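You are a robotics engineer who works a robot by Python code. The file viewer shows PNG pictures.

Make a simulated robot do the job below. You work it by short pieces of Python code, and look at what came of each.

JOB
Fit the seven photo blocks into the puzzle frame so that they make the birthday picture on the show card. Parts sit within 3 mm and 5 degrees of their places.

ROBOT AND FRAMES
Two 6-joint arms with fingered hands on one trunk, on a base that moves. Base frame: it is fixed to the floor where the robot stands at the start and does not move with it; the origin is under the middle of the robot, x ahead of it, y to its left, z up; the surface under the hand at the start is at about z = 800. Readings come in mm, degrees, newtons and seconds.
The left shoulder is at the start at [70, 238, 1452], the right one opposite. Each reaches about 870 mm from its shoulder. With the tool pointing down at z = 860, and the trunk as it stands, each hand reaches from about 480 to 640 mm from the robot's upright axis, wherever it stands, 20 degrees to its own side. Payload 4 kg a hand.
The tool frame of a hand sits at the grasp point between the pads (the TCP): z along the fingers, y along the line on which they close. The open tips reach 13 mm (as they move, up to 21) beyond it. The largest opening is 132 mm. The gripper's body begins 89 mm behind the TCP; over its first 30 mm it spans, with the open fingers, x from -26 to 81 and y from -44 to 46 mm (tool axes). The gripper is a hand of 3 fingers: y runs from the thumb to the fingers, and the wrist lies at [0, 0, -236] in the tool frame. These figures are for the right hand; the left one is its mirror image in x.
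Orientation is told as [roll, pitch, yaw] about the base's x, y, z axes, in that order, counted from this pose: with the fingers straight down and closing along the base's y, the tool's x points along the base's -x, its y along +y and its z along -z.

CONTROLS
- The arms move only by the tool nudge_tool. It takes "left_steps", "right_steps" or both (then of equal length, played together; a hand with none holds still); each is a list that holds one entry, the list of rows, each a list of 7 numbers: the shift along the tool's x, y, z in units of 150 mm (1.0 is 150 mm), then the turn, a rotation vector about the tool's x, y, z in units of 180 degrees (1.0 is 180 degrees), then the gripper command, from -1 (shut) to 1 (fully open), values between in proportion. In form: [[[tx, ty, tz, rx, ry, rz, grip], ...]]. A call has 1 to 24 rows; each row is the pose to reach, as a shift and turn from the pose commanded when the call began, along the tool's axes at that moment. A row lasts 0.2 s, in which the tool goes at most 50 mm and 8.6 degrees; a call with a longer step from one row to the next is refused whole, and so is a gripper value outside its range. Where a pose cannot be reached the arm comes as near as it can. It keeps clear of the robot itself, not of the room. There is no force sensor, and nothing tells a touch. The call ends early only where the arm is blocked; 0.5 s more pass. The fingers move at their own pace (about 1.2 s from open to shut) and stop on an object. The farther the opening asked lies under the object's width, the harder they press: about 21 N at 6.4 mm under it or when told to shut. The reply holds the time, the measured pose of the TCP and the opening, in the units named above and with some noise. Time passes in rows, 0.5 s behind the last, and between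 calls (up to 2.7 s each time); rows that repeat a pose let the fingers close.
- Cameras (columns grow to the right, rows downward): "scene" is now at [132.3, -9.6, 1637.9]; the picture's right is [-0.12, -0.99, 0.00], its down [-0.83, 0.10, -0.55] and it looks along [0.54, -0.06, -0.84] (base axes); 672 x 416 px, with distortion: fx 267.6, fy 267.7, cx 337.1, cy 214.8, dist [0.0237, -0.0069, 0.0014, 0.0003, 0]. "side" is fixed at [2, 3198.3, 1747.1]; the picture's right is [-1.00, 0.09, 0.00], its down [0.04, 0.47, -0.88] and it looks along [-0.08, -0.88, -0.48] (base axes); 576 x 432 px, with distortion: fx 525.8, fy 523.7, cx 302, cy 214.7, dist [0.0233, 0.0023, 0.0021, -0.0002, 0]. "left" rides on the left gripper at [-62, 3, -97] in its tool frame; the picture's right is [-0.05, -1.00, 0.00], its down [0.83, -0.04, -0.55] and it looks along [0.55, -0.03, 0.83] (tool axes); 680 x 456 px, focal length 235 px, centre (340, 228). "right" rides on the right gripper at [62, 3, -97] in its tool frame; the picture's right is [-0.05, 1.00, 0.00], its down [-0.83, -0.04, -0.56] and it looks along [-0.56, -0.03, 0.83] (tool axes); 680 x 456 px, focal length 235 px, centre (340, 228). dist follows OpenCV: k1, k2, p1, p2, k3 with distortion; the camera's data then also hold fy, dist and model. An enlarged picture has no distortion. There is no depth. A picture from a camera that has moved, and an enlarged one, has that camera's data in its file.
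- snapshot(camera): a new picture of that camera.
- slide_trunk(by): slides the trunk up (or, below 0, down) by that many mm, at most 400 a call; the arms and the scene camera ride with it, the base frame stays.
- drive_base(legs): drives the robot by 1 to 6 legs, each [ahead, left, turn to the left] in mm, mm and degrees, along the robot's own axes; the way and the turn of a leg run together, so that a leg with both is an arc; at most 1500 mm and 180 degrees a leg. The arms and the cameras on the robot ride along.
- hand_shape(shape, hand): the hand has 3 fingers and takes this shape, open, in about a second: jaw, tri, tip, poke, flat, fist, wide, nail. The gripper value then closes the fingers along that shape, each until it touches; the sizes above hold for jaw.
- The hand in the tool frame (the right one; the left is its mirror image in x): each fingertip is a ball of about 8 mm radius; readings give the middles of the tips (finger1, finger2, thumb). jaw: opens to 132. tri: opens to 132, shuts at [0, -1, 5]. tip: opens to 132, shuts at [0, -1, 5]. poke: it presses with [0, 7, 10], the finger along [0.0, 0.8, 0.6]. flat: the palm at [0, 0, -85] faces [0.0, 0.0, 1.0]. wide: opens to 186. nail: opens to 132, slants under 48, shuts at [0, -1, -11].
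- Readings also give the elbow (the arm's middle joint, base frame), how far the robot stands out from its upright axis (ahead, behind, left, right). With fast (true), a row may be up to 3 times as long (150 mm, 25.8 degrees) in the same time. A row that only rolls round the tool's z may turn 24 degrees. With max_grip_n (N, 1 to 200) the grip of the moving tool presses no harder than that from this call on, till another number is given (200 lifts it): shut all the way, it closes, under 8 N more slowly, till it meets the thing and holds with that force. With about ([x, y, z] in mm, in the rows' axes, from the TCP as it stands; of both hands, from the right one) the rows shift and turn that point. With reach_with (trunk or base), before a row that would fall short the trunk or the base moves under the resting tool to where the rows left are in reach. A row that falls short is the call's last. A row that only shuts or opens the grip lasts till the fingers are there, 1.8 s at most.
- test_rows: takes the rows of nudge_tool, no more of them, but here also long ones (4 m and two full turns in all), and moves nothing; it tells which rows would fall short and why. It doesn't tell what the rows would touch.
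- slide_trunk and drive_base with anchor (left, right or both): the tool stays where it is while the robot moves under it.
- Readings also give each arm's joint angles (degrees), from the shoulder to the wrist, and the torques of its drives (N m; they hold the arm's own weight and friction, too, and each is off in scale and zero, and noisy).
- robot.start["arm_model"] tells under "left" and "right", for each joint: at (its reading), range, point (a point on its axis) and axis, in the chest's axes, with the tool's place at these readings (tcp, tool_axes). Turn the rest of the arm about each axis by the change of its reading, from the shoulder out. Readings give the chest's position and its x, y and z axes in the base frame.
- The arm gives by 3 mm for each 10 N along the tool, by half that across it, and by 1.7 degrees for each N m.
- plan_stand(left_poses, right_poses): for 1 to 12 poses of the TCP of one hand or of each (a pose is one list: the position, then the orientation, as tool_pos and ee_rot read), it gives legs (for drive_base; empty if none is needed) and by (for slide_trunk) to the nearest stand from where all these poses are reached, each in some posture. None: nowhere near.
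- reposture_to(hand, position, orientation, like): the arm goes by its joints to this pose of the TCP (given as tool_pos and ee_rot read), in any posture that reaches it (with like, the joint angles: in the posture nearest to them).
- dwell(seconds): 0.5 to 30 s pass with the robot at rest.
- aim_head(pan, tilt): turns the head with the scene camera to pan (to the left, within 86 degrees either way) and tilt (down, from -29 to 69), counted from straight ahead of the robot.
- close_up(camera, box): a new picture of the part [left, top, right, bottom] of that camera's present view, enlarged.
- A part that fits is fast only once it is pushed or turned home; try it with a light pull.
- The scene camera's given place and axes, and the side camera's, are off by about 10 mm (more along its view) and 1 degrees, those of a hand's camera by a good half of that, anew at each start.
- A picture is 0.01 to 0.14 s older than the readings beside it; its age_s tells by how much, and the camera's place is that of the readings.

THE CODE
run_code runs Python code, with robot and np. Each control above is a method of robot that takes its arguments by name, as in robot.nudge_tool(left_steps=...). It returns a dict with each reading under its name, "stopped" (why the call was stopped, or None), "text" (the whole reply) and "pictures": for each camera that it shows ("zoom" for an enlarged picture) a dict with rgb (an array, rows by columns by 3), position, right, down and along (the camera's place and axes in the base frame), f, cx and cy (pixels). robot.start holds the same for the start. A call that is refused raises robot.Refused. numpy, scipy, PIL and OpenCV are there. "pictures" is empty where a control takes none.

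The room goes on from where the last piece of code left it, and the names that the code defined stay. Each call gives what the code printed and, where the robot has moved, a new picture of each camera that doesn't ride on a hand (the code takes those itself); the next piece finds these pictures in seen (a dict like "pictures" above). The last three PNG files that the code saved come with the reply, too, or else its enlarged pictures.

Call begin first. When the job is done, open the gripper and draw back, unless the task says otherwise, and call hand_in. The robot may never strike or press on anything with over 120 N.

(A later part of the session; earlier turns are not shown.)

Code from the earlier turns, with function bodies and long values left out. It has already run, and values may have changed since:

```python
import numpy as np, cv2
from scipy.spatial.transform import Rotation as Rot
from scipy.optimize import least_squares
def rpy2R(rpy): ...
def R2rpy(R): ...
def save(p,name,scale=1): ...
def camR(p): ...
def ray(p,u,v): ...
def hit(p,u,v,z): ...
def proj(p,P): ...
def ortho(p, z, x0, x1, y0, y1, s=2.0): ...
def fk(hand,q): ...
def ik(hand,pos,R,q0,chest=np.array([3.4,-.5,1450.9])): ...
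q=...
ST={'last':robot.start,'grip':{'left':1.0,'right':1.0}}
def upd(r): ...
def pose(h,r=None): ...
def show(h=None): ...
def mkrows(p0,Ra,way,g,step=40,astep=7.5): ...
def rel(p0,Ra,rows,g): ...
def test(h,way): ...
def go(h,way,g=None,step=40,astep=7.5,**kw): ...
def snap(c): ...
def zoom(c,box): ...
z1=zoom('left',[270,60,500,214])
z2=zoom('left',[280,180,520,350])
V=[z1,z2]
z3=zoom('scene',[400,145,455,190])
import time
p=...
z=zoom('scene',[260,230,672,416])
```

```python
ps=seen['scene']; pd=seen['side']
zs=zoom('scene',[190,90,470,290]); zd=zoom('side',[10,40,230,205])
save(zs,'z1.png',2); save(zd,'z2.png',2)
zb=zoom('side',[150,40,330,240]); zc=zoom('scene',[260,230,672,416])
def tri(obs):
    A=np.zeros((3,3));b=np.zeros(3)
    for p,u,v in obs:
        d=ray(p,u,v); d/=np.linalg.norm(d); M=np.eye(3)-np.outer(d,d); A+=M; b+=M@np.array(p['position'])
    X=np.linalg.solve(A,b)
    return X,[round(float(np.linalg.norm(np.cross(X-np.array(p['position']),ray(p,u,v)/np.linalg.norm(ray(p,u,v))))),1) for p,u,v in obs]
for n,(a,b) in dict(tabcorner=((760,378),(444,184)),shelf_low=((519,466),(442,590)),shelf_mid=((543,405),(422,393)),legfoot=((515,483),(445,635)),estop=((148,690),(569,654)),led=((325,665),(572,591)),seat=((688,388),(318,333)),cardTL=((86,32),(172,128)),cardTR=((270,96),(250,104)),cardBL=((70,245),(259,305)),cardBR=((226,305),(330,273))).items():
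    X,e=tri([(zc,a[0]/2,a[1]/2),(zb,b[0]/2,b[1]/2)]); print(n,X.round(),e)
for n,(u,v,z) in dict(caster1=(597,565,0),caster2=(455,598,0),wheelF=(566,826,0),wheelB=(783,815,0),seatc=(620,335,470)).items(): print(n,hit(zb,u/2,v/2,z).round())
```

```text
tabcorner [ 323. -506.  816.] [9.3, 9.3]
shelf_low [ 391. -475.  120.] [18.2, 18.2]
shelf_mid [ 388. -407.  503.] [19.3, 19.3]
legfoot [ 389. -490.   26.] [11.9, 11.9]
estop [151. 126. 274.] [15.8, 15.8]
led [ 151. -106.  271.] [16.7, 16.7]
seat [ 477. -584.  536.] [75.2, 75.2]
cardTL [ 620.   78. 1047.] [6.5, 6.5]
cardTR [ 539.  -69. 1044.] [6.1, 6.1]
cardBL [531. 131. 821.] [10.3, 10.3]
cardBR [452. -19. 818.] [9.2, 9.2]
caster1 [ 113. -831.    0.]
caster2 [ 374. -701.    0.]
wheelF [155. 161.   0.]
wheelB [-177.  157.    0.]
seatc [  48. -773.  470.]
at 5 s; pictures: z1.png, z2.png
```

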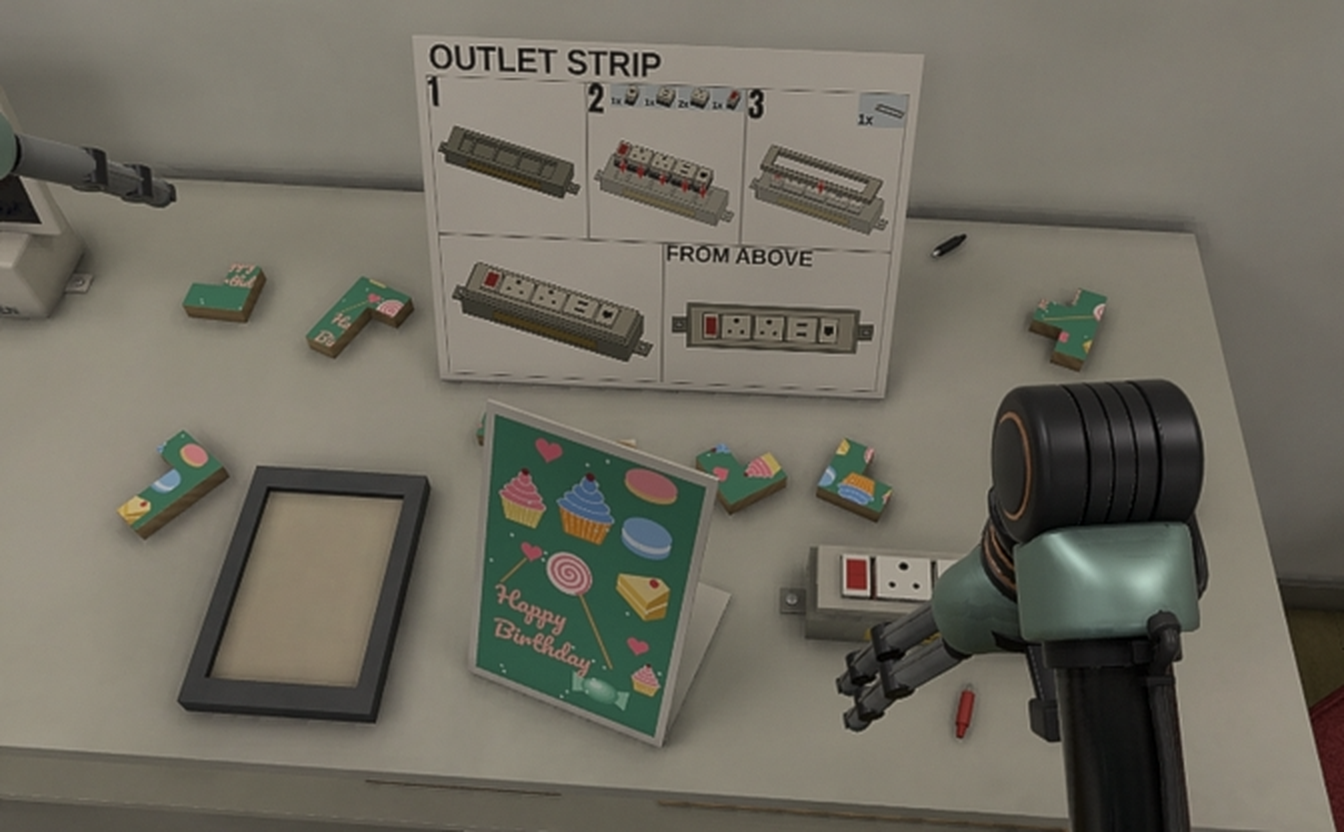

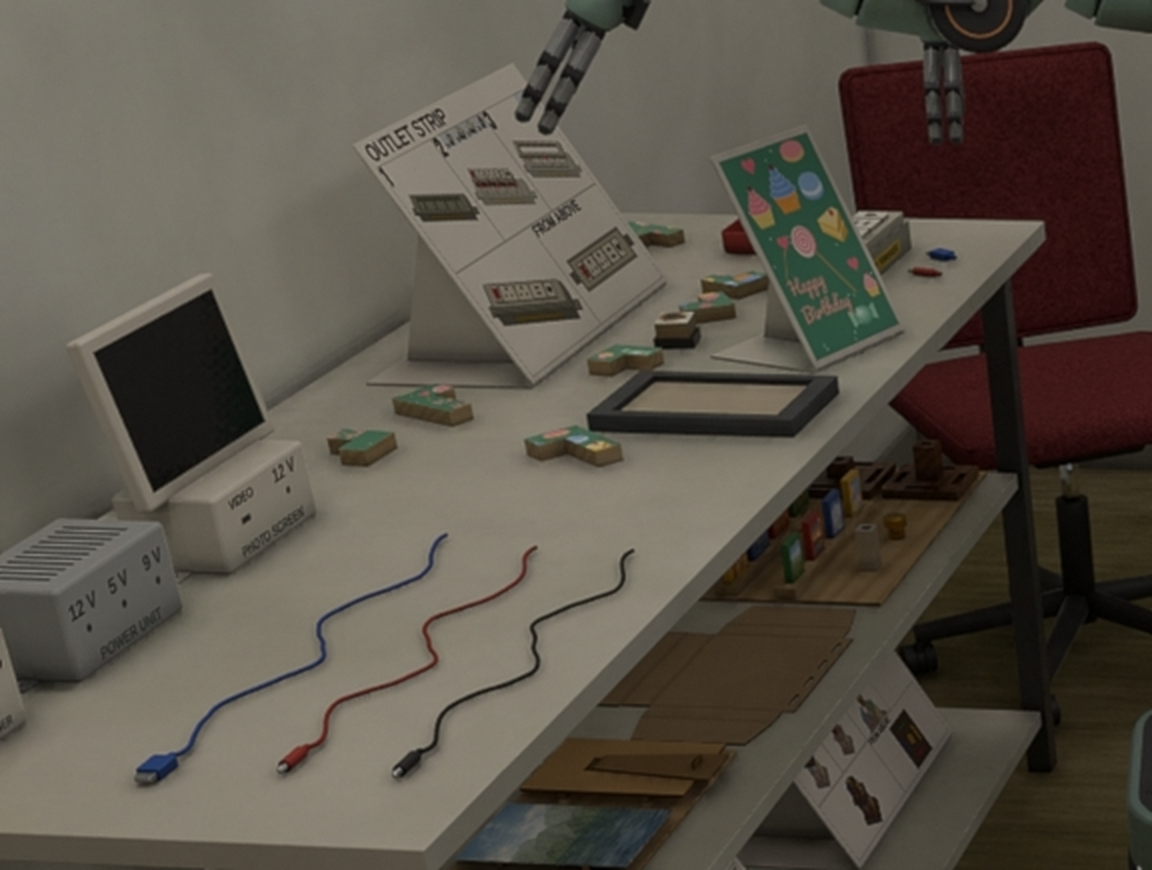

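```python
lib3 = r'''
CELLS={'A':[(0,0),(0,1),(1,0)],'B':[(1,1),(1,2),(2,2)],'C':[(0,2),(0,3),(1,3),(2,3)],'D':[(2,0),(2,1),(3,0),(4,0)],
       'E':[(3,1),(3,2),(3,3),(4,2)],'F':[(4,1),(5,0),(5,1)],'G':[(4,3),(5,2),(5,3)]}
# outlines as grid corners (row,col); puzzle coords: X = (3-row)*P (up in picture), Y=(2-col)*P (left)
OUT={'A':[(0,0),(2,0),(2,1),(1,1),(1,2),(0,2)],
     'B':[(1,1),(2,1),(2,2),(3,2),(3,3),(1,3)],
     'C':[(0,2),(1,2),(1,3),(3,3),(3,4),(0,4)],
     'D':[(2,0),(5,0),(5,1),(3,1),(3,2),(2,2)],
     'E':[(3,1),(4,1),(4,2),(5,2),(5,3),(4,3),(4,4),(3,4)],
     'F':[(5,0),(6,0),(6,2),(4,2),(4,1),(5,1)],
     'G':[(5,2),(6,2),(6,4),(4,4),(4,3),(5,3)]}
def gxy(r,c,P): return np.array([(3-r)*P,(2-c)*P])
def cen(k,P): return np.mean([gxy(r+.5,c+.5,P) for r,c in CELLS[k]],0)
def outline(k,P,g):
    V=np.array([gxy(r,c,P) for r,c in OUT[k]]); n=len(V); W=[]
    for i in range(n):
        a=V[i]-V[i-1]; b=V[(i+1)%n]-V[i]; a/=np.linalg.norm(a); b/=np.linalg.norm(b)
        W.append(V[i]+g*(np.array([-a[1],a[0]])+np.array([-b[1],b[0]])))
    return np.array(W)-cen(k,P)     # CCW, about the centroid
def Rz(t):
    t=np.radians(t); return np.array([[np.cos(t),-np.sin(t),0],[np.sin(t),np.cos(t),0],[0,0,1]])
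def settle(): return upd(robot.dwell(seconds=0.6))
def zoom_on(c,P3,pad=8,base=None):
    p=base or snap(c); P3=np.atleast_2d(P3)
    if np.any(((P3-p['position'])@camR(p))[:,2]<20): return None
    uv=proj(p,P3); H,W=p['rgb'].shape[:2]
    lo=uv.min(0)-pad; hi=uv.max(0)+pad
    m=(lo+hi)/2
    if not(0<m[0]<W and 0<m[1]<H): return None
    w=min(W,max(hi[0]-lo[0],(hi[1]-lo[1])*W/H,W/6)); h=w*H/W
    l=np.clip(m[0]-w/2,0,W-w); t=np.clip(m[1]-h/2,0,H-h)
    z=zoom(c,[l,t,l+w,t+h]); z['base']=p; z['cam']=c
    return z
def disc(c,r,z): return np.array([[c[0]+r*np.cos(a),c[1]+r*np.sin(a),z] for a in np.linspace(0,2*np.pi,12)])
def sheet(ims,name,cols=2):
    ims=[np.asarray(i['rgb'] if isinstance(i,dict) else i).astype(np.uint8) for i in ims]
    H=max(i.shape[0] for i in ims); W=max(i.shape[1] for i in ims); rows=(len(ims)+cols-1)//cols
    o=np.zeros((rows*H,cols*W,3),np.uint8)
    for n,i in enumerate(ims): o[n//cols*H:n//cols*H+i.shape[0],n%cols*W:n%cols*W+i.shape[1]]=i
    save(o,name)
'''
open('lib3.py','w').write(lib3); exec(lib3)
for k in OUT:
    V_=outline(k,30,0); print(k,0.5*np.sum(V_[:,0]*np.roll(V_[:,1],-1)-V_[:,1]*np.roll(V_[:,0],-1)))
for n,(u,v) in dict(a=(462,239),b=(790,314),c=(673,807),d=(345,736)).items(): print(n,hit(V[1],u/2,v/2,815).round(1))
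views=[([640,330,1020],[0,-33,0]),([660,310,1000],[0,0,0]),([630,330,1000],[0,0,60]),([610,330,1020],[-10,0,110]),([660,330,1030],[0,0,-50])]
q=ST['last']['left_joint angles']
for pos,rpy in views:
    q,e=ik('left',np.array(pos),rpy2R(rpy),q); print(q.round(),round(e,1))
```

```text
Traceback (most recent call last):
  File "code9", line 45, in <module>
    V_=outline(k,30,0); print(k,0.5*np.sum(V_[:,0]*np.roll(V_[:,1],-1)-V_[:,1]*np.roll(V_[:,0],-1)))
numpy._core._exceptions._UFuncOutputCastingError: Cannot cast ufunc 'divide' output from dtype('float64') to dtype('int64') with casting rule 'same_kind'
at 5 s; pictures: none, as the robot has not moved
```

```python
lib3=lib3.replace("np.array([(3-r)*P,(2-c)*P])","np.array([(3-r)*P,(2-c)*P],float)"); open('lib3.py','w').write(lib3); exec(lib3)
for k in OUT:
    V_=outline(k,30,0); print(k,0.5*np.sum(V_[:,0]*np.roll(V_[:,1],-1)-V_[:,1]*np.roll(V_[:,0],-1)))
for n,(u,v) in dict(a=(462,239),b=(790,314),c=(673,807),d=(345,736)).items(): print(n,hit(V[1],u/2,v/2,815).round(1))
views=[([640,330,1020],[0,-33,0]),([660,310,1000],[0,0,0]),([630,330,1000],[0,0,60]),([610,330,1020],[-10,0,110]),([660,330,1030],[0,0,-50])]
q=ST['last']['left_joint angles']
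for pos,rpy in views:
    q,e=ik('left',np.array(pos),rpy2R(rpy),q); print(q.round(),round(e,1))
```

```text
A 2700.0
B 2700.0
C 3600.0
D 3600.0
E 3600.0
F 2700.0
G 2700.0
a [719.4 284.1 815. ]
b [697.  163.7 815. ]
c [515.7 198.4 815. ]
d [538.3 319.  815. ]
[ 19.  14.   0.  85.  15. -72.  89.] 0.0
[ 56.   7.   0.  27.   4. -84.  84.] 0.0
[ 45.  10.   0.  47.   7. -93. 143.] 0.0
[ 40.  14.   0.  58.  14. -94. 172.] 80.7
[ 55.   9.   0.  34.   5. -90.  33.] 0.0
at 5 s; pictures: none, as the robot has not moved
```

```python
EST={'fr':(617.6,241.3)}
for k,(p,u,v) in dict(F=(V[0],370,220),D=(V[0],770,340),C=(V[1],235,150),G=(V[1],1070,175)).items():
    EST[k]=hit(p,u/2,v/2,820)[:2]; print(k,EST[k].round())
LV=[]
def collect(h,store,keys):
    settle(); b=snap(h); out=[]
    for k in keys:
        z=zoom_on(h,disc(EST[k],135 if k=='fr' else 62,815),pad=0,base=b)
        if z is not None: z['obj']=k; z['rd']=ST['last']; store.append(z); out.append(z)
    return b,out
bs=[]
b,o=collect('left',LV,['fr','C','G','D','F']); bs.append(b)
views=[([640,330,1020],[0,-33,0]),([630,330,1000],[0,0,60]),([660,310,1000],[0,0,0]),([660,330,1030],[0,0,-50]),([640,330,1030],[0,-10,-110]),([580,300,1060],[0,-5,-175])]
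for pos,rpy in views:
    if not go('left',[(pos,rpy2R(rpy))]): break
    b,o=collect('left',LV,['fr','C','G','D','F']); bs.append(b); show('left')
sheet(bs[1:],'s1.png',2)
sheet([z for z in LV if z['obj']=='fr'][1:],'s2.png',2)
```

```text
F [957. 345.]
D [926. 215.]
C [748. 366.]
G [751.  66.]
left [640.5, 329.4, 1018.7] [-0.1, -33.1, -0.1] w 131.8 q [18.5, 14.5, 0.0, 86.2, 14.9, -71.6, 88.9]
t 7.1 base [-0.7, -1.2, 0.1] chest [3.1, -0.0, 1450.9]
left [629.7, 331.5, 1001.6] [-0.1, -0.3, 60.1] w 131.8 q [44.3, 9.6, 0.0, 49.4, 6.6, -93.8, 143.8]
t 10.9 base [-0.7, -1.2, 0.1] chest [3.7, 0.8, 1450.7]
left [659.2, 310.8, 999.8] [0.0, 0.1, 0.1] w 131.8 q [54.6, 6.8, 0.0, 31.0, 3.8, -85.7, 84.3]
t 14.4 base [-0.7, -1.2, 0.1] chest [3.9, 0.7, 1450.7]
left [660.3, 329.2, 1030.5] [-0.1, 0.1, -49.8] w 131.8 q [54.2, 8.9, 0.0, 36.9, 5.2, -91.4, 33.1]
t 17.0 base [-0.7, -1.2, 0.1] chest [3.9, 0.8, 1450.7]
left [640.5, 330.3, 1029.8] [0.4, -10.0, -110.3] w 131.8 q [53.7, 12.7, 0.0, 36.3, 16.3, -95.2, -30.0]
t 19.8 base [-0.7, -1.2, 0.1] chest [3.8, 1.0, 1450.7]
left [579.5, 298.4, 1060.6] [0.1, -5.4, -174.7] w 131.8 q [38.8, 8.0, 0.0, 69.9, 6.9, -114.1, -87.5]
t 23.3 base [-0.7, -1.2, 0.1] chest [3.5, 0.7, 1450.7]
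at 23 s; pictures: scene, side, s1.png, s2.png
```

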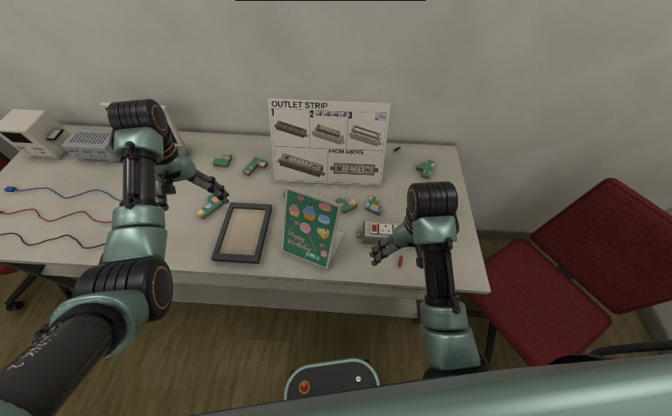

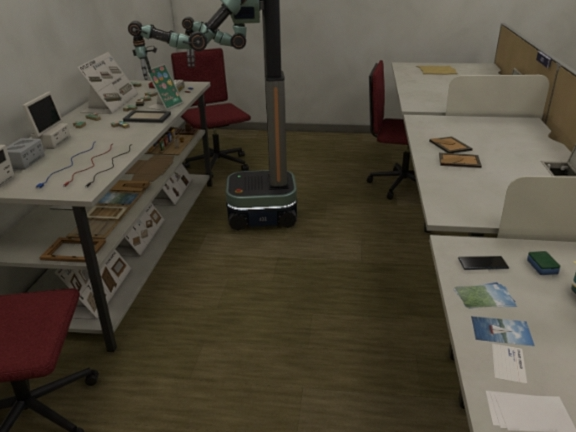

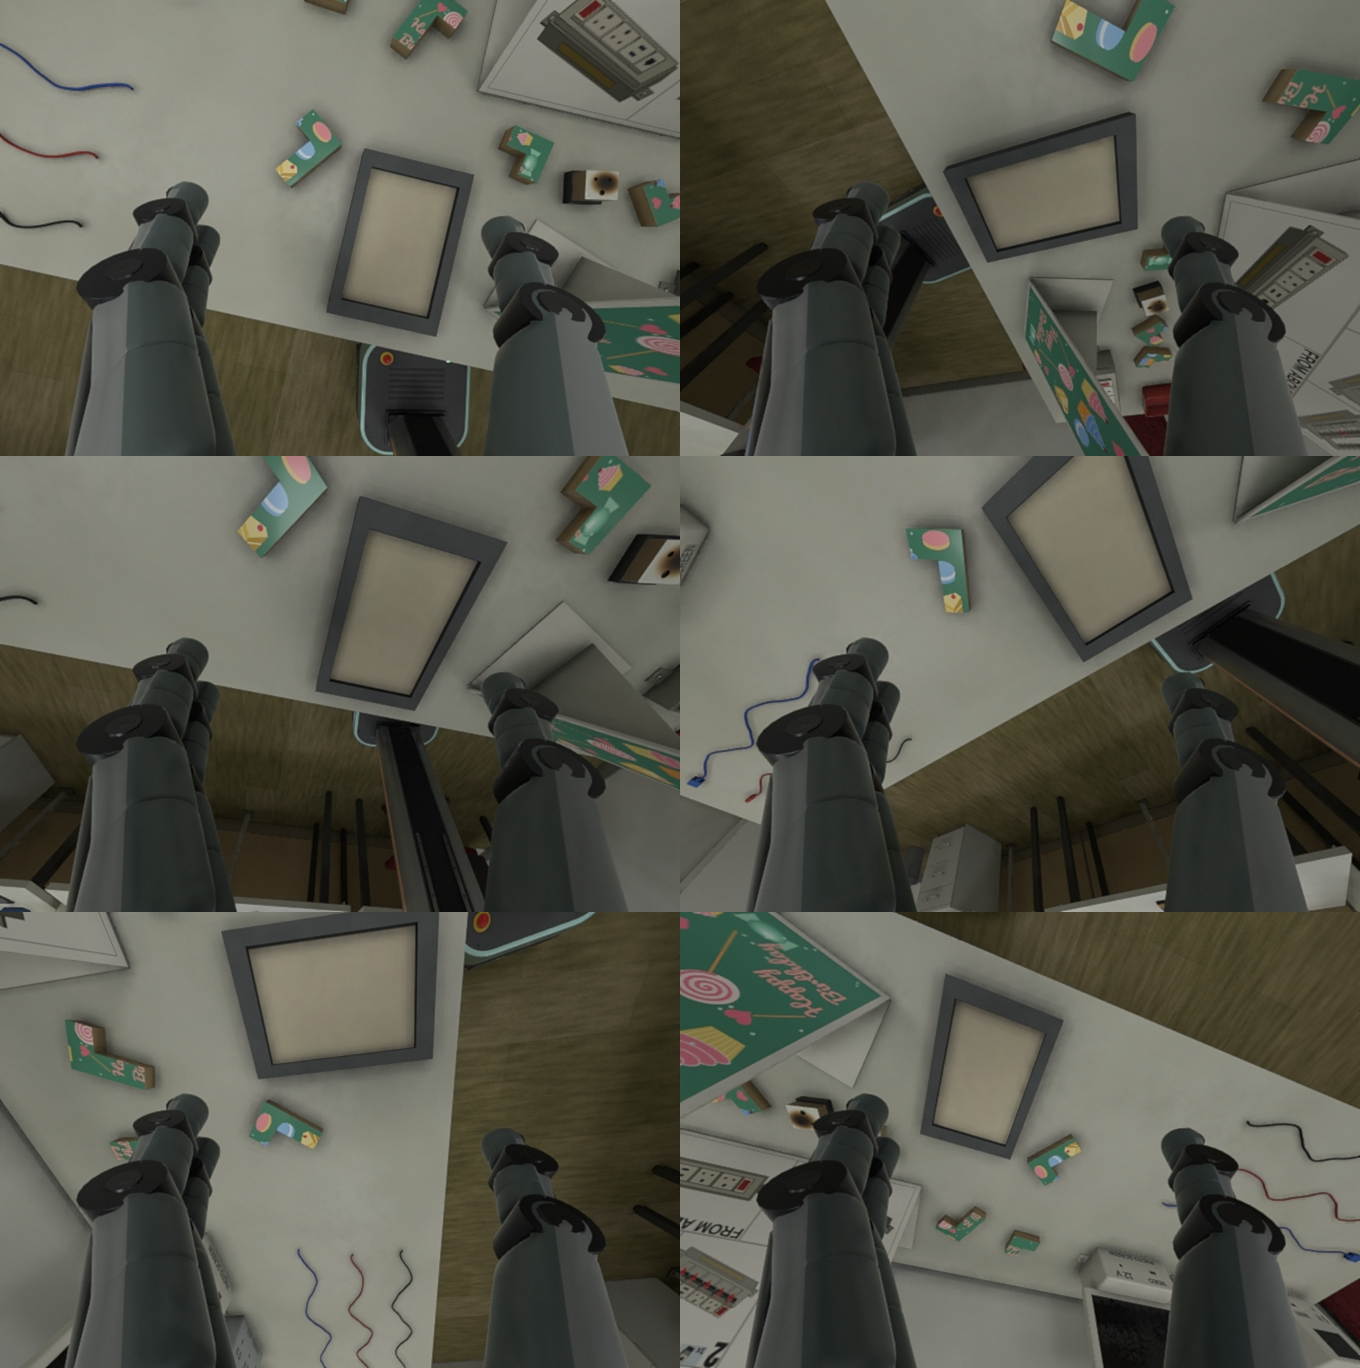

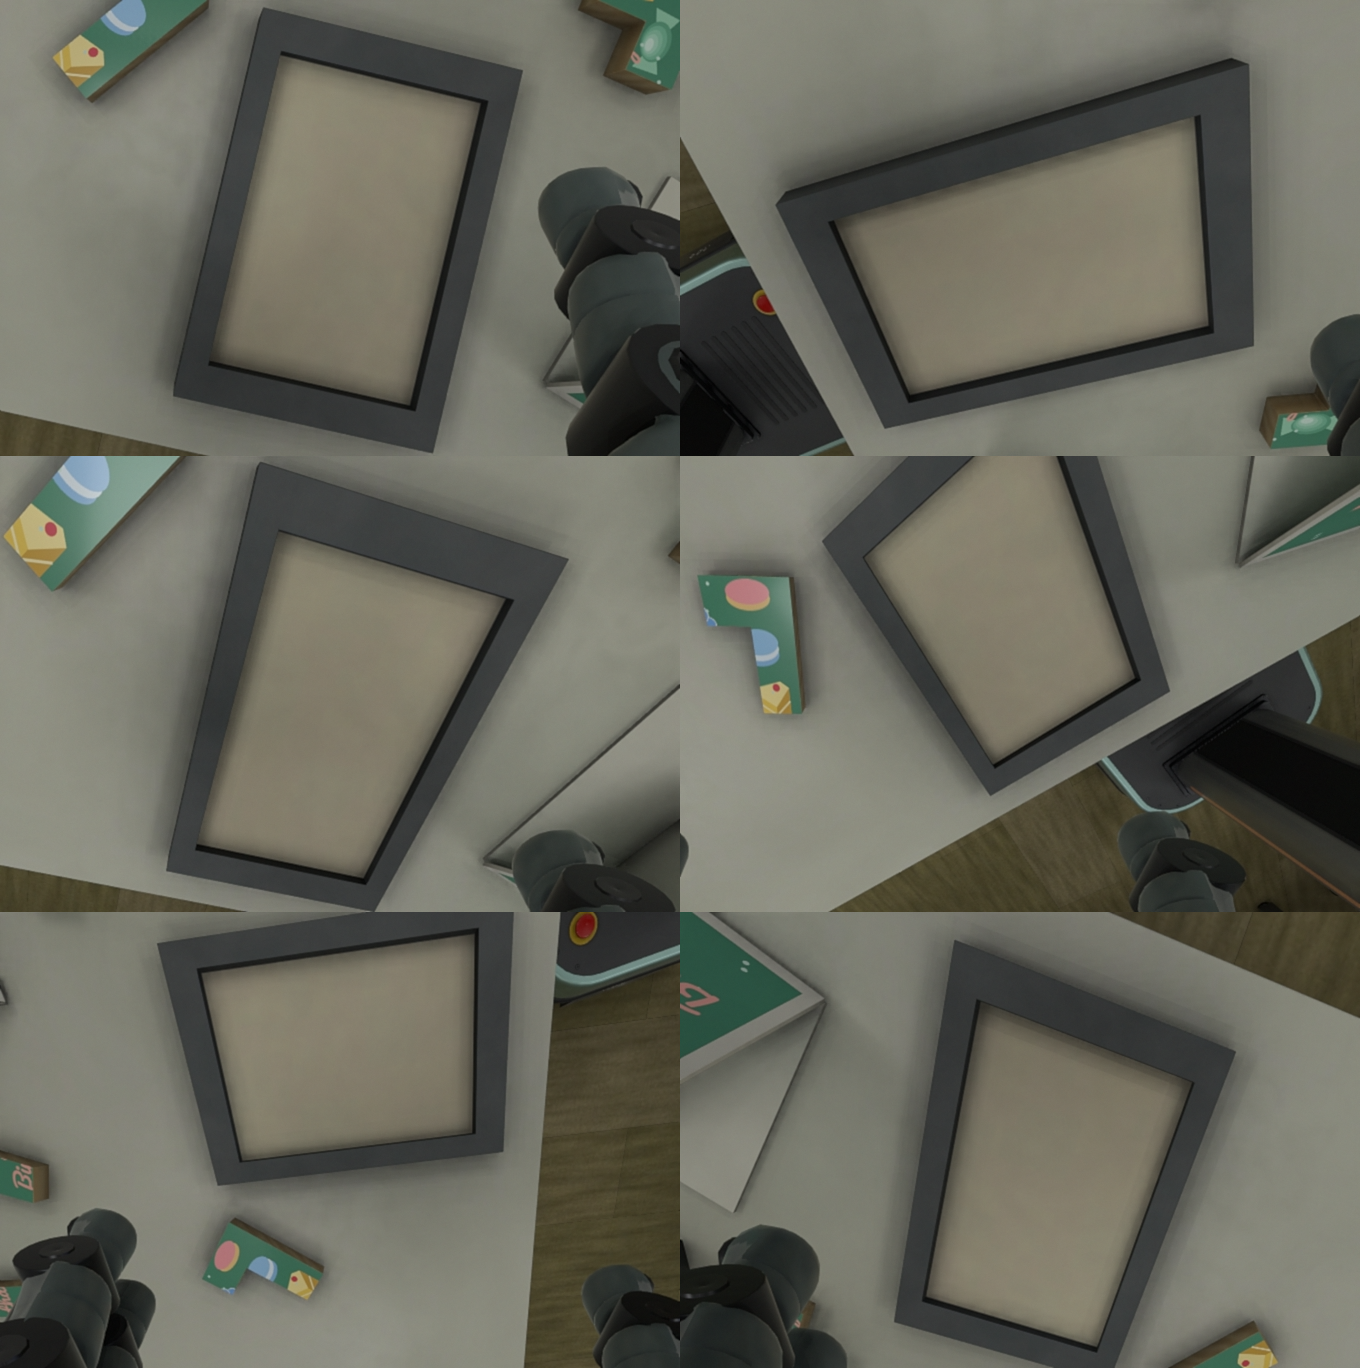

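```python
lib4 = r'''
from scipy.ndimage import map_coordinates, gaussian_filter1d
CAL={'left':np.zeros(6),'right':np.zeros(6),'scene':np.zeros(6)}
def fix(p,cal=None):
    c=CAL[p['cam']] if cal is None else cal
    R=camR(p); u,_,vt=np.linalg.svd(R); R=u@vt
    R2=R@Rot.from_rotvec(np.radians(c[3:6])).as_matrix()
    q=dict(p); q['position']=np.array(p['position'])+R@c[:3]; q['right'],q['down'],q['along']=R2.T
    return q
def place(xy,th,P2,z):
    P2=np.atleast_2d(P2); return np.c_[P2@Rz(th)[:2,:2].T+np.array(xy[:2]),np.full(len(P2),z)]
def rect(H,W): return np.array([[H/2,W/2],[-H/2,W/2],[-H/2,-W/2],[H/2,-W/2]])   # TL,BL,BR,TR (CCW)
def find_edges(p,A,B,nside,kind,rng,n,t0=.12):
    """A,B 3D ends, nside a 3D direction pointing to the 'outer' side. returns t, uv of edge points"""
    ts=np.linspace(t0,1-t0,n); X=A+ts[:,None]*(B-A)
    if np.any(((X-p['position'])@camR(p))[:,2]<10): return []
    uv=proj(p,X); d=uv[-1]-uv[0]; L=np.linalg.norm(d)
    if L<4: return []
    d/=L; nn=np.array([-d[1],d[0]])
    if ((proj(p,X+nside)-uv)@nn).mean()<0: nn=-nn
    img=p.get('f32')
    if img is None: img=np.asarray(p['rgb']).astype(np.float32)
    H,W=img.shape[:2]; s=np.arange(-rng-4,rng+4.01,.25); out=[]
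    for t,c in zip(ts,uv):
        pts=c[None,None]+s[None,:,None]*nn+np.array([-2,-1,0,1,2.])[:,None,None]*d
        if pts[...,0].min()<1 or pts[...,1].min()<1 or pts[...,0].max()>W-1 or pts[...,1].max()>H-1: continue
        pr=cv2.remap(img,(pts[...,0]-.5).astype(np.float32),(pts[...,1]-.5).astype(np.float32),cv2.INTER_LINEAR).mean(0)
        lum=pr.mean(1)
        if kind=='up': sig=lum; thr=3
        elif kind=='down': sig=-lum; thr=3
        elif kind=='wdown': sig=-lum; thr=1.2
        elif kind=='green': sig=pr[:,0]-pr[:,1]; thr=2
        elif kind=='brown': sig=pr[:,2]-pr[:,0]; thr=1.5
        g=gaussian_filter1d(sig,3,order=1,mode='nearest')*4
        m=np.abs(s)<=rng; i=np.argmax(np.where(m,g,-1e9))
        if g[i]<thr or not(m[i-1] and m[i+1]): continue
        if kind=='green' and sig[max(0,i-14)]>-10: continue
        if kind=='brown' and sig[max(0,i-12)]>-12: continue
        den=g[i-1]-2*g[i]+g[i+1]; o=0 if den==0 else .5*(g[i-1]-g[i+1])/den
        out.append((t,c+nn*(s[i]+o*.25)))
    return out
def line_res(p,A,B,uv):
    # signed distance (mm at the object's range) of image points from the projected 3D line
    o=np.array(p['position']); R=camR(p)
    n=np.cross(A-o,B-o); n/=np.linalg.norm(n,axis=-1,keepdims=True)
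    d=np.c_[(uv[:,0]-p['cx'])/p['f'],(uv[:,1]-p['cy'])/p['f'],np.ones(len(uv))]@R.T
    d/=np.linalg.norm(d,axis=1,keepdims=True)
    return np.sum(n*d,-1)*np.linalg.norm((A+B)/2-o,axis=-1)
'''
open('lib4.py','w').write(lib4); exec(lib4)
FV=[z for z in LV if z['obj']=='fr']
obs={1:dict(iTL=(281,51),iTR=(489,100),iBR=(416,411),iBL=(209,365),oTL=(262,9),oTR=(522,71),oBR=(433,453),oBL=(174,396)),
2:dict(iTL=(1201,115),iTR=(1213,333),iBR=(908,403),iBL=(828,222),oTL=(1249,64),oTR=(1253,346),oBR=(885,428),oBL=(776,205)),
3:dict(iTL=(278,530),iTR=(514,599),iBR=(367,884),iBL=(195,849),oTL=(260,463),oTR=(568,559),oBL=(167,870)),
4:dict(iTL=(863,557),iBR=(1141,680),iBL=(995,768),oTL=(822,541),oBR=(1170,691),oBL=(990,796)),
5:dict(iTL=(240,1162),iTR=(197,968),iBR=(479,928),iBL=(475,1134),oTL=(218,1185),oTR=(157,943),oBL=(503,1151)),
6:dict(iBR=(976,999),iBL=(1194,1082),iTL=(1098,1352),iTR=(922,1301),oBR=(954,940),oBL=(1235,1052),oTR=(894,1322))}
ci={'TL':0,'BL':1,'BR':2,'TR':3}
def f(x):
    res=[]
    I=place(x[6:8],x[8],rect(x[10],x[11]),x[9]); O=place(x[6:8],x[8],rect(x[12],x[13]),x[9])
    for i,o in obs.items():
        p=fix(FV[i],x[:6]); off=np.array([(i-1)%2*680,(i-1)//2*456])
        for k,uv in o.items(): res+=list(proj(p,(I if k[0]=='i' else O)[ci[k[1:]]])[0]-(np.array(uv)-off))
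    return np.array(res)
s=least_squares(f,[0,0,0,0,0,0,617,241,-10.6,815,184,122,230,160]); print(s.x.round(2),np.sqrt(np.mean(s.fun**2))); print(s.fun.round(1)); x0=s.x
```

```text
[-4.3600e+00 -2.7400e+00  5.0600e+00  1.7000e-01 -2.7000e-01  2.7000e-01
  6.2278e+02  2.4921e+02 -1.0960e+01  8.2176e+02  1.7950e+02  1.1997e+02
  2.2147e+02  1.5017e+02] 1.0791506474125896
[-0.1 -0.1 -0.9  0.7 -0.5  0.6 -1.1  0.4  1.1 -1.4  0.3 -0.5 -0.1  0.6
 -1.1  0.2  0.2 -1.7  2.1 -1.   1.7 -0.7  1.5 -1.4  0.3 -1.1  1.8 -1.1
  0.9 -0.3  1.  -1.4  1.1  1.7  0.3  2.5 -0.1  2.6  0.5  2.6  0.3  1.9
  0.3  2.3 -0.1  2.4 -1.6 -0.7 -0.8 -1.3 -0.9 -0.3 -0.8 -0.4 -0.9 -1.2
 -0.2 -1.1 -0.6  0.2 -0.8  0.9 -1.5 -0.6  0.1 -0.8 -0.3  0.4  0.1  1.1
 -0.3 -0.   0.1 -0.7 -0.6 -0.5 -1.9 -0.2 -0.8 -0.6  0.3 -0.4 -0.6 -1.2
 -0.4 -1.1]
at 23 s; pictures: none, as the robot has not moved
```

```python
CAL['left']=x0[:6].copy()
ims=[]
for k in 'CGDF':
    zz=[z for z in LV if z['obj']==k]
    for z in [zz[0],zz[-1]]:
        ims.append(ortho(fix(z),830,EST[k][0]-70,EST[k][0]+70,EST[k][1]-70,EST[k][1]+70,2.5))
sheet(ims,'s1.png',4)
print({k:np.round(v) for k,v in EST.items()})
```

```text
{'fr': array([618., 241.]), 'F': array([957., 345.]), 'D': array([926., 215.]), 'C': array([748., 366.]), 'G': array([751.,  66.])}
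at 23 s; pictures: s1.png
```

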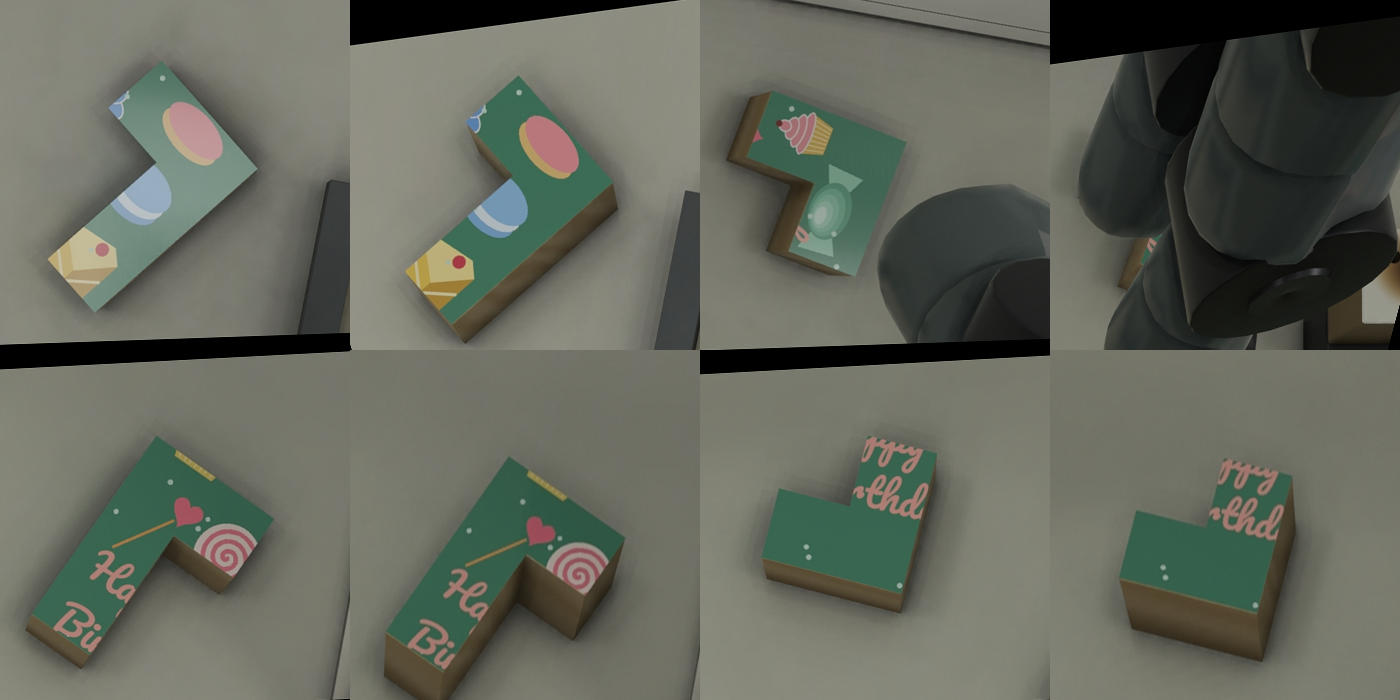

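```python
def fit2d(M,Q):
    mc,qc=M.mean(0),Q.mean(0); a=M-mc; b=Q-qc
    th=np.degrees(np.arctan2(np.sum(a[:,0]*b[:,1]-a[:,1]*b[:,0]),np.sum(a*b)))
    t=qc-Rz(th)[:2,:2]@mc
    return np.r_[t,th]
man={'C':[(161,61),(108,107),(157,162),(48,258),(95,312),(257,169)],
'G':[(89,250),(155,276),(207,142),(72,91),(47,157),(114,183)],
'D':[(157,85),(29,264),(87,304),(173,187),(232,227),(273,169)],
'F':[(79,138),(62,208),(202,242),(236,103),(167,86),(150,155)]}
PP={}
for k,m in man.items():
    z=fix([z for z in LV if z['obj']==k][0])
    X=np.array([[EST[k][0]+70-v/2.5,EST[k][1]+70-u/2.5,830] for u,v in m]); uv=proj(z,X)
    Q=np.array([hit(z,u,v,824)[:2] for u,v in uv]); PP[k]=fit2d(outline(k,29.8,.3),Q); print(k,PP[k].round(1),np.linalg.norm(Q-np.roll(Q,-1,0),axis=1).round(1))
PP['fr']=x0[6:9].copy()
lib5=r'''
def model_edges(k,ps,G):
    """list of (A,B,outward normal,tag)"""
    E=[]
    def add(V,tag,sg=1):
        for i in range(len(V)):
            A,B=V[i],V[(i+1)%len(V)]; d=(B-A)/np.linalg.norm(B-A); E.append((A,B,sg*np.array([d[1],-d[0],0]),tag))
    if k=='fr':
        add(place(ps,ps[2],rect(G['Ho'],G['Wo']),G['zr']),'ot'); add(place(ps,ps[2],rect(G['Ho'],G['Wo']),G['zt']),'ob')
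        add(place(ps,ps[2],rect(G['Hi'],G['Wi']),G['zr']),'it',-1); add(place(ps,ps[2],rect(G['Hi'],G['Wi']),G['zf']),'ib',-1)
    else:
        zb=ps[3] if len(ps)>3 else G['zt']
        o=outline(k,G['P'],G['g']); add(place(ps,ps[2],o,zb+G['T']),'pt'); add(place(ps,ps[2],o,zb),'pb')
    return E
def measure(p,k,ps,G,rmm,mask=None,tags=None):
    out=[]
    if 'f32' not in p: p['f32']=np.asarray(p['rgb']).astype(np.float32)
    for j,(A,B,n,tag) in enumerate(model_edges(k,ps,G)):
        if tags and tag not in tags: continue
        v=np.array(p['position'])-(A+B)/2; dist=np.linalg.norm(v); c=n@v/dist   # c>0: wall visible
        rng=float(np.clip(rmm*p['f']/dist,2.5,25)); N=max(4,int(np.linalg.norm(B-A)/5))
        if tag=='ot':
            if c>-.02: continue
            kind='up'
        elif tag=='ob':
            if c<.05: continue
            kind='up'
        elif tag=='it':
            if c<-.03: kind='up'
            elif c>.3: kind='wdown'
            else: continue
        elif tag=='ib':
            if c<.15: continue
            kind='up'
        elif tag=='pt': kind='green'
        elif tag=='pb':
            if c<.25: continue
            kind='brown'
        e=find_edges(p,A,B,n,kind,rng,N)
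        if mask is not None: e=[(t,uv) for t,uv in e if not mask(p,uv,A+t*(B-A))]
        if len(e)>=2: out.append((j,np.array([uv for t,uv in e]),tag))
    return out
def draw(p,E,meas=None,sc=2):
    im=cv2.resize(np.asarray(p['rgb']).astype(np.uint8),None,fx=sc,fy=sc,interpolation=cv2.INTER_CUBIC)
    for A,B,n,tag in E:
        if min(((np.array([A,B])-p['position'])@camR(p))[:,2])<5: continue
        a,b=(proj(p,np.array([A,B]))*sc-.5)*16
        cv2.line(im,tuple(int(v) for v in a),tuple(int(v) for v in b),(255,255,0) if tag[-1]=='t' else (0,200,255),1,cv2.LINE_AA,4)
    for j,uv,tag in (meas or []):
        for u in uv: cv2.circle(im,tuple(int(v) for v in (u*sc-.5)*16),24,(255,0,0),-1,cv2.LINE_AA,4)
    return im
def bundle(VS,PP,G,cal,free,rmms=(3,2,1.2,1),sig=(.5,.08),mask=None,freecal=True):
    bases=[]
    for z in VS:
        if not any(z['base'] is b for b in bases): bases.append(z['base'])
    bi=[[z['base'] is b for b in bases].index(True) for z in VS]
    keys=sorted({z['obj'] for z in VS}); nb=len(bases)
    x=np.r_[cal,[G[k] for k in free],np.concatenate([PP[k][:3] for k in keys]),np.zeros(6*nb)]
    def unpack(x):
        g=dict(G); g.update(zip(free,x[6:6+len(free)])); o=6+len(free)
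        pp={k:x[o+3*i:o+3*i+3] for i,k in enumerate(keys)}; dv=x[o+3*len(keys):].reshape(nb,6)
        return x[:6],g,pp,dv
    for rmm in rmms:
        c,g,pp,dv=unpack(x)
        M=[measure(fix(z,c+dv[b]),z['obj'],pp[z['obj']],g,rmm,mask) for z,b in zip(VS,bi)]
        MM=[(np.concatenate([np.full(len(uv),j) for j,uv,t in m]),np.concatenate([uv for j,uv,t in m]),np.concatenate([np.full(len(uv),.4 if t in('pb','ob') else 1.) for j,uv,t in m])) if m else None for m in M]
        def f(x):
            c,g,pp,dv=unpack(x); res=[]; EE={}
            for k in keys:
                E=model_edges(k,pp[k],g); EE[k]=(np.array([e[0] for e in E]),np.array([e[1] for e in E]))
            for z,b,m in zip(VS,bi,MM):
                if m is None: continue
                A,B=EE[z['obj']]; r=line_res(fix(z,c+dv[b]),A[m[0]],B[m[0]],m[1])*m[2]/.15
                res.append(np.sign(r)*np.sqrt(np.log1p(r*r)))
            res.append((dv/np.r_[[sig[0]]*3,[sig[1]]*3]).ravel()*2)
            res.append((c-cal)*(0.02 if freecal else 1e3))
            return np.concatenate(res)
        s=least_squares(f,x,x_scale='jac',max_nfev=25); x=s.x
    c,g,pp,dv=unpack(x)
    return c,g,pp,dv,M,bi,s
'''
open('lib5.py','w').write(lib5); exec(lib5)
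G=dict(Ho=221.5,Wo=150.2,Hi=179.5,Wi=120,zr=821.8,zt=805,zf=814,P=29.8,g=.3,T=19)
t=time.time()
c,g,pp,dv,M,bi,s=bundle(LV,PP,G,CAL['left'],list(G.keys()))
print(time.time()-t,c.round(2),{k:round(v,2) for k,v in g.items()},{k:v.round(2) for k,v in pp.items()}); print(dv.round(2)); print(np.median(np.abs(s.fun)))
idx=[i for i,z in enumerate(LV) if z['obj']=='fr'][2:4]+[i for i,z in enumerate(LV) if z['obj']=='D'][-2:]
sheet([draw(fix(LV[i],c+dv[bi[i]]),model_edges(LV[i]['obj'],pp[LV[i]['obj']],g),M[i],1) for i in idx],'s1.png')
```

```text
C [742.8 375.2 -48.5] [28.5 29.9 58.9 29.  87.6 58.6]
G [751.2  80.7  69.1] [28.8 58.3 58.5 28.6 29.1 29. ]
D [922.6 224.9 -35.5] [89.2 28.6 58.9 28.9 28.8 58.1]
F [962.5 352.2 -13.9] [29.2 58.4 58.  28.8 28.8 29.6]
61.19456195831299 [-5.05 -4.39  4.6  -0.03 -0.15  0.22] {'Ho': np.float64(223.38), 'Wo': np.float64(151.55), 'Hi': np.float64(180.53), 'Wi': np.float64(120.72), 'zr': np.float64(820.4), 'zt': np.float64(801.33), 'zf': np.float64(812.18), 'P': np.float64(29.91), 'g': np.float64(0.31), 'T': np.float64(17.56)} {'C': array([743.22, 374.48, -48.5 ]), 'D': array([925.16, 222.18, -35.05]), 'F': array([965.  , 351.49, -14.24]), 'G': array([752.09,  76.25,  69.09]), 'fr': array([622.84, 248.99, -10.94])}
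[[ 0.58 -0.14  0.33  0.    0.05 -0.03]
 [-0.13  0.16 -0.21 -0.03 -0.07  0.04]
 [ 0.37 -0.19  0.01  0.05  0.03  0.05]
 [-0.2   0.69  0.02 -0.06  0.06  0.09]
 [-0.49 -0.24  0.09  0.03 -0.01 -0.07]
 [-0.21  0.27 -0.23 -0.01  0.03 -0.07]
 [ 0.08 -0.56 -0.01  0.01 -0.08 -0.01]]
0.2547727730446176
at 23 s; pictures: s1.png
```

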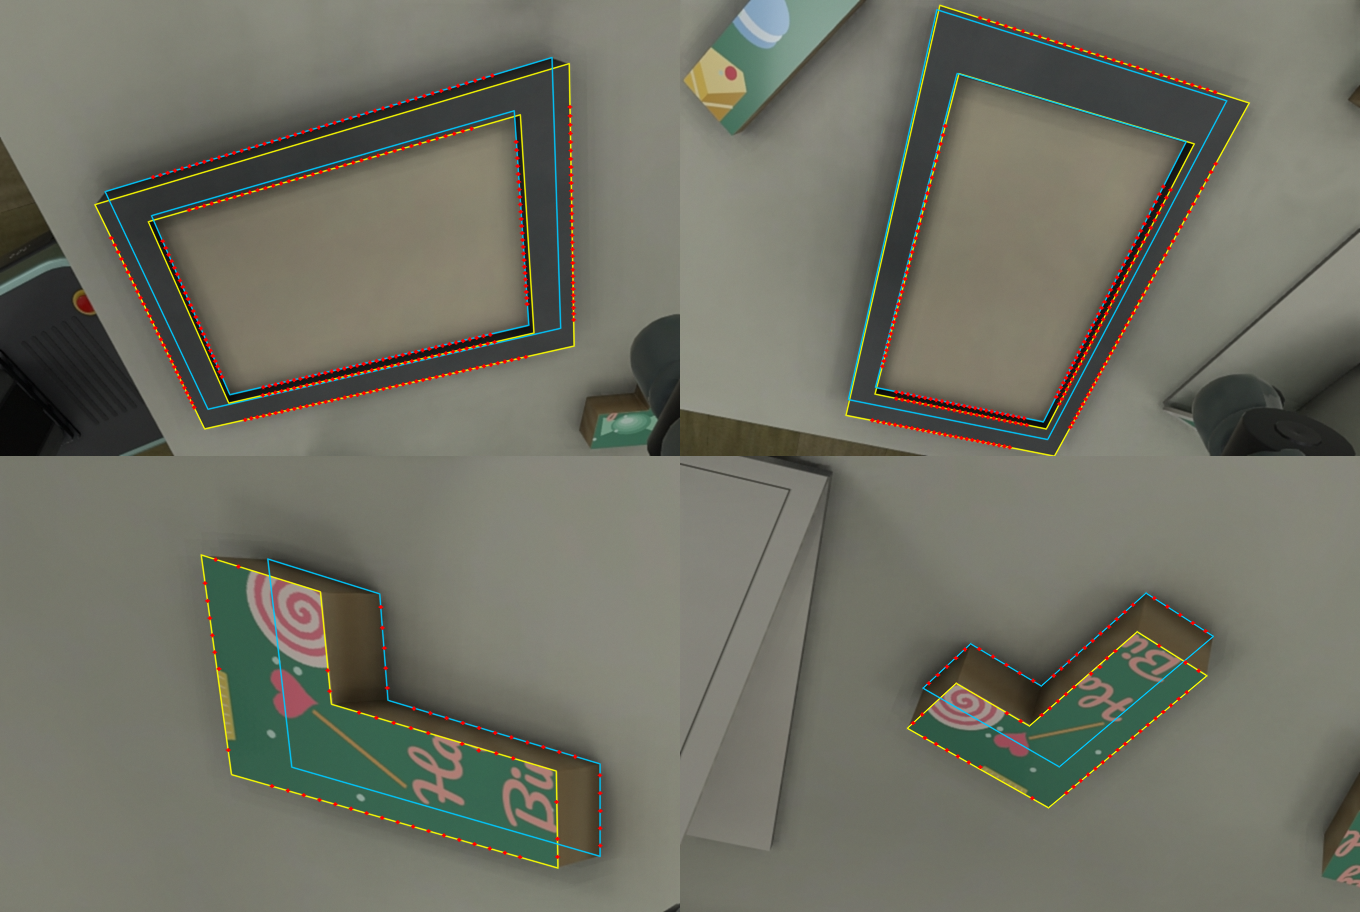

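```python
CAL['left']=c.copy(); G=dict(Ho=224,Wo=152,Hi=181,Wi=121,zr=819.5,zt=800.3,zf=811.3,P=30.,g=.3,T=17.8); PP=pp
for b in bs: b['cam']='left'
B=[fix(b) for b in bs]
for n,(a,b) in dict(pTL=((413,36),(354,143)),pTR=((924,55),(513,64)),pBL=((440,378),(533,385)),pBR=((885,398),(666,283))).items():
    X,e=tri([(zs,a[0]/2,a[1]/2),(zd,b[0]/2,b[1]/2)]); print(n,X.round(),e)
print('mon',tri([(ps,165,106),(zd,209/2,275/2)]))
print('pBL',hit(B[0],874/2,334/2,801).round(),hit(B[1],478,91,801).round(),'pBR',hit(B[0],1268/2,425/2,801).round(),'rear',hit(B[0],912/2,146/2,801).round())
print('cardBL',hit(B[0],881/2,646/2,801).round(),'cardTL',tri([(B[1],497,305),(B[2],1070-680,330)]))
print('edge',hit(B[0],0,271,801).round(),hit(B[0],680,417,801).round(),'back',hit(B[0],620/2,0,801).round(),hit(B[0],1025/2,105/2,801).round())
print('monbase',hit(B[0],480/2,186/2,801).round(),hit(B[0],518/2,143/2,801).round())
def grip(h,w,n=1,**kw):
    g=float(np.clip(w/66-1,-1,1)); ST['grip'][h]=g
    r=upd(robot.nudge_tool(**{h+'_steps':[[[0,0,0,0,0,0,g]]*n]},**kw)); return r
ims=[]
for w in [100,89,70,59,42,29]:
    r=grip('left',w); print(w,r['left_grip_width'],r['left_fingertips'],r['left_tool_pos'])
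    if w in (89,59,29): ims.append(snap('left'))
ims.append(zoom('scene',[150,130,260,230]))
sheet(ims,'s1.png')
```

```text
pTL [ 979.  128. 1083.] [8.8, 8.8]
pTR [ 908. -281. 1082.] [8.7, 8.7]
pBL [835. 155. 823.] [11.0, 11.0]
pBR [ 766. -257.  820.] [10.4, 10.4]
mon (array([1024.40263982,  491.2867285 , 1045.04480407]), [13.2, 13.2])
pBL [840. 140. 801.] [841. 142. 801.] pBR [ 766. -268.  801.] rear [1025.  110.  801.]
cardBL [530. 119. 801.] cardTL (array([610.55751953, 245.43598318, 999.60734952]), [7.8, 7.8])
edge [608. 967. 801.] [ 347. -393.  801.] back [1148.  400.  801.] [1071.   -0.  801.]
monbase [964. 528. 801.] [1007.  493.  801.]
100 96.0 [[-13.1, 56.4, 5.2], [12.9, 56.7, 4.8], [0.4, -57.7, 4.6]] [579.5, 298.5, 1060.6]
89 84.3 [[-13.0, 51.7, 4.7], [11.8, 52.6, 5.7], [0.3, -54.5, 3.9]] [579.5, 298.5, 1060.6]
70 66.2 [[-11.0, 40.6, 6.0], [11.4, 40.8, 4.6], [0.0, -42.6, 4.6]] [579.5, 298.5, 1060.6]
59 57.9 [[-11.9, 37.3, 4.2], [12.3, 37.0, 5.3], [-0.1, -38.0, 3.8]] [579.5, 298.5, 1060.6]
42 41.2 [[-11.5, 27.2, 5.3], [12.6, 28.0, 4.5], [0.2, -29.5, 4.3]] [579.5, 298.5, 1060.6]
29 26.4 [[-11.4, 21.1, 5.8], [11.9, 21.4, 5.5], [-0.3, -21.1, 3.7]] [579.5, 298.5, 1060.6]
at 31 s; pictures: scene, side, s1.png
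```

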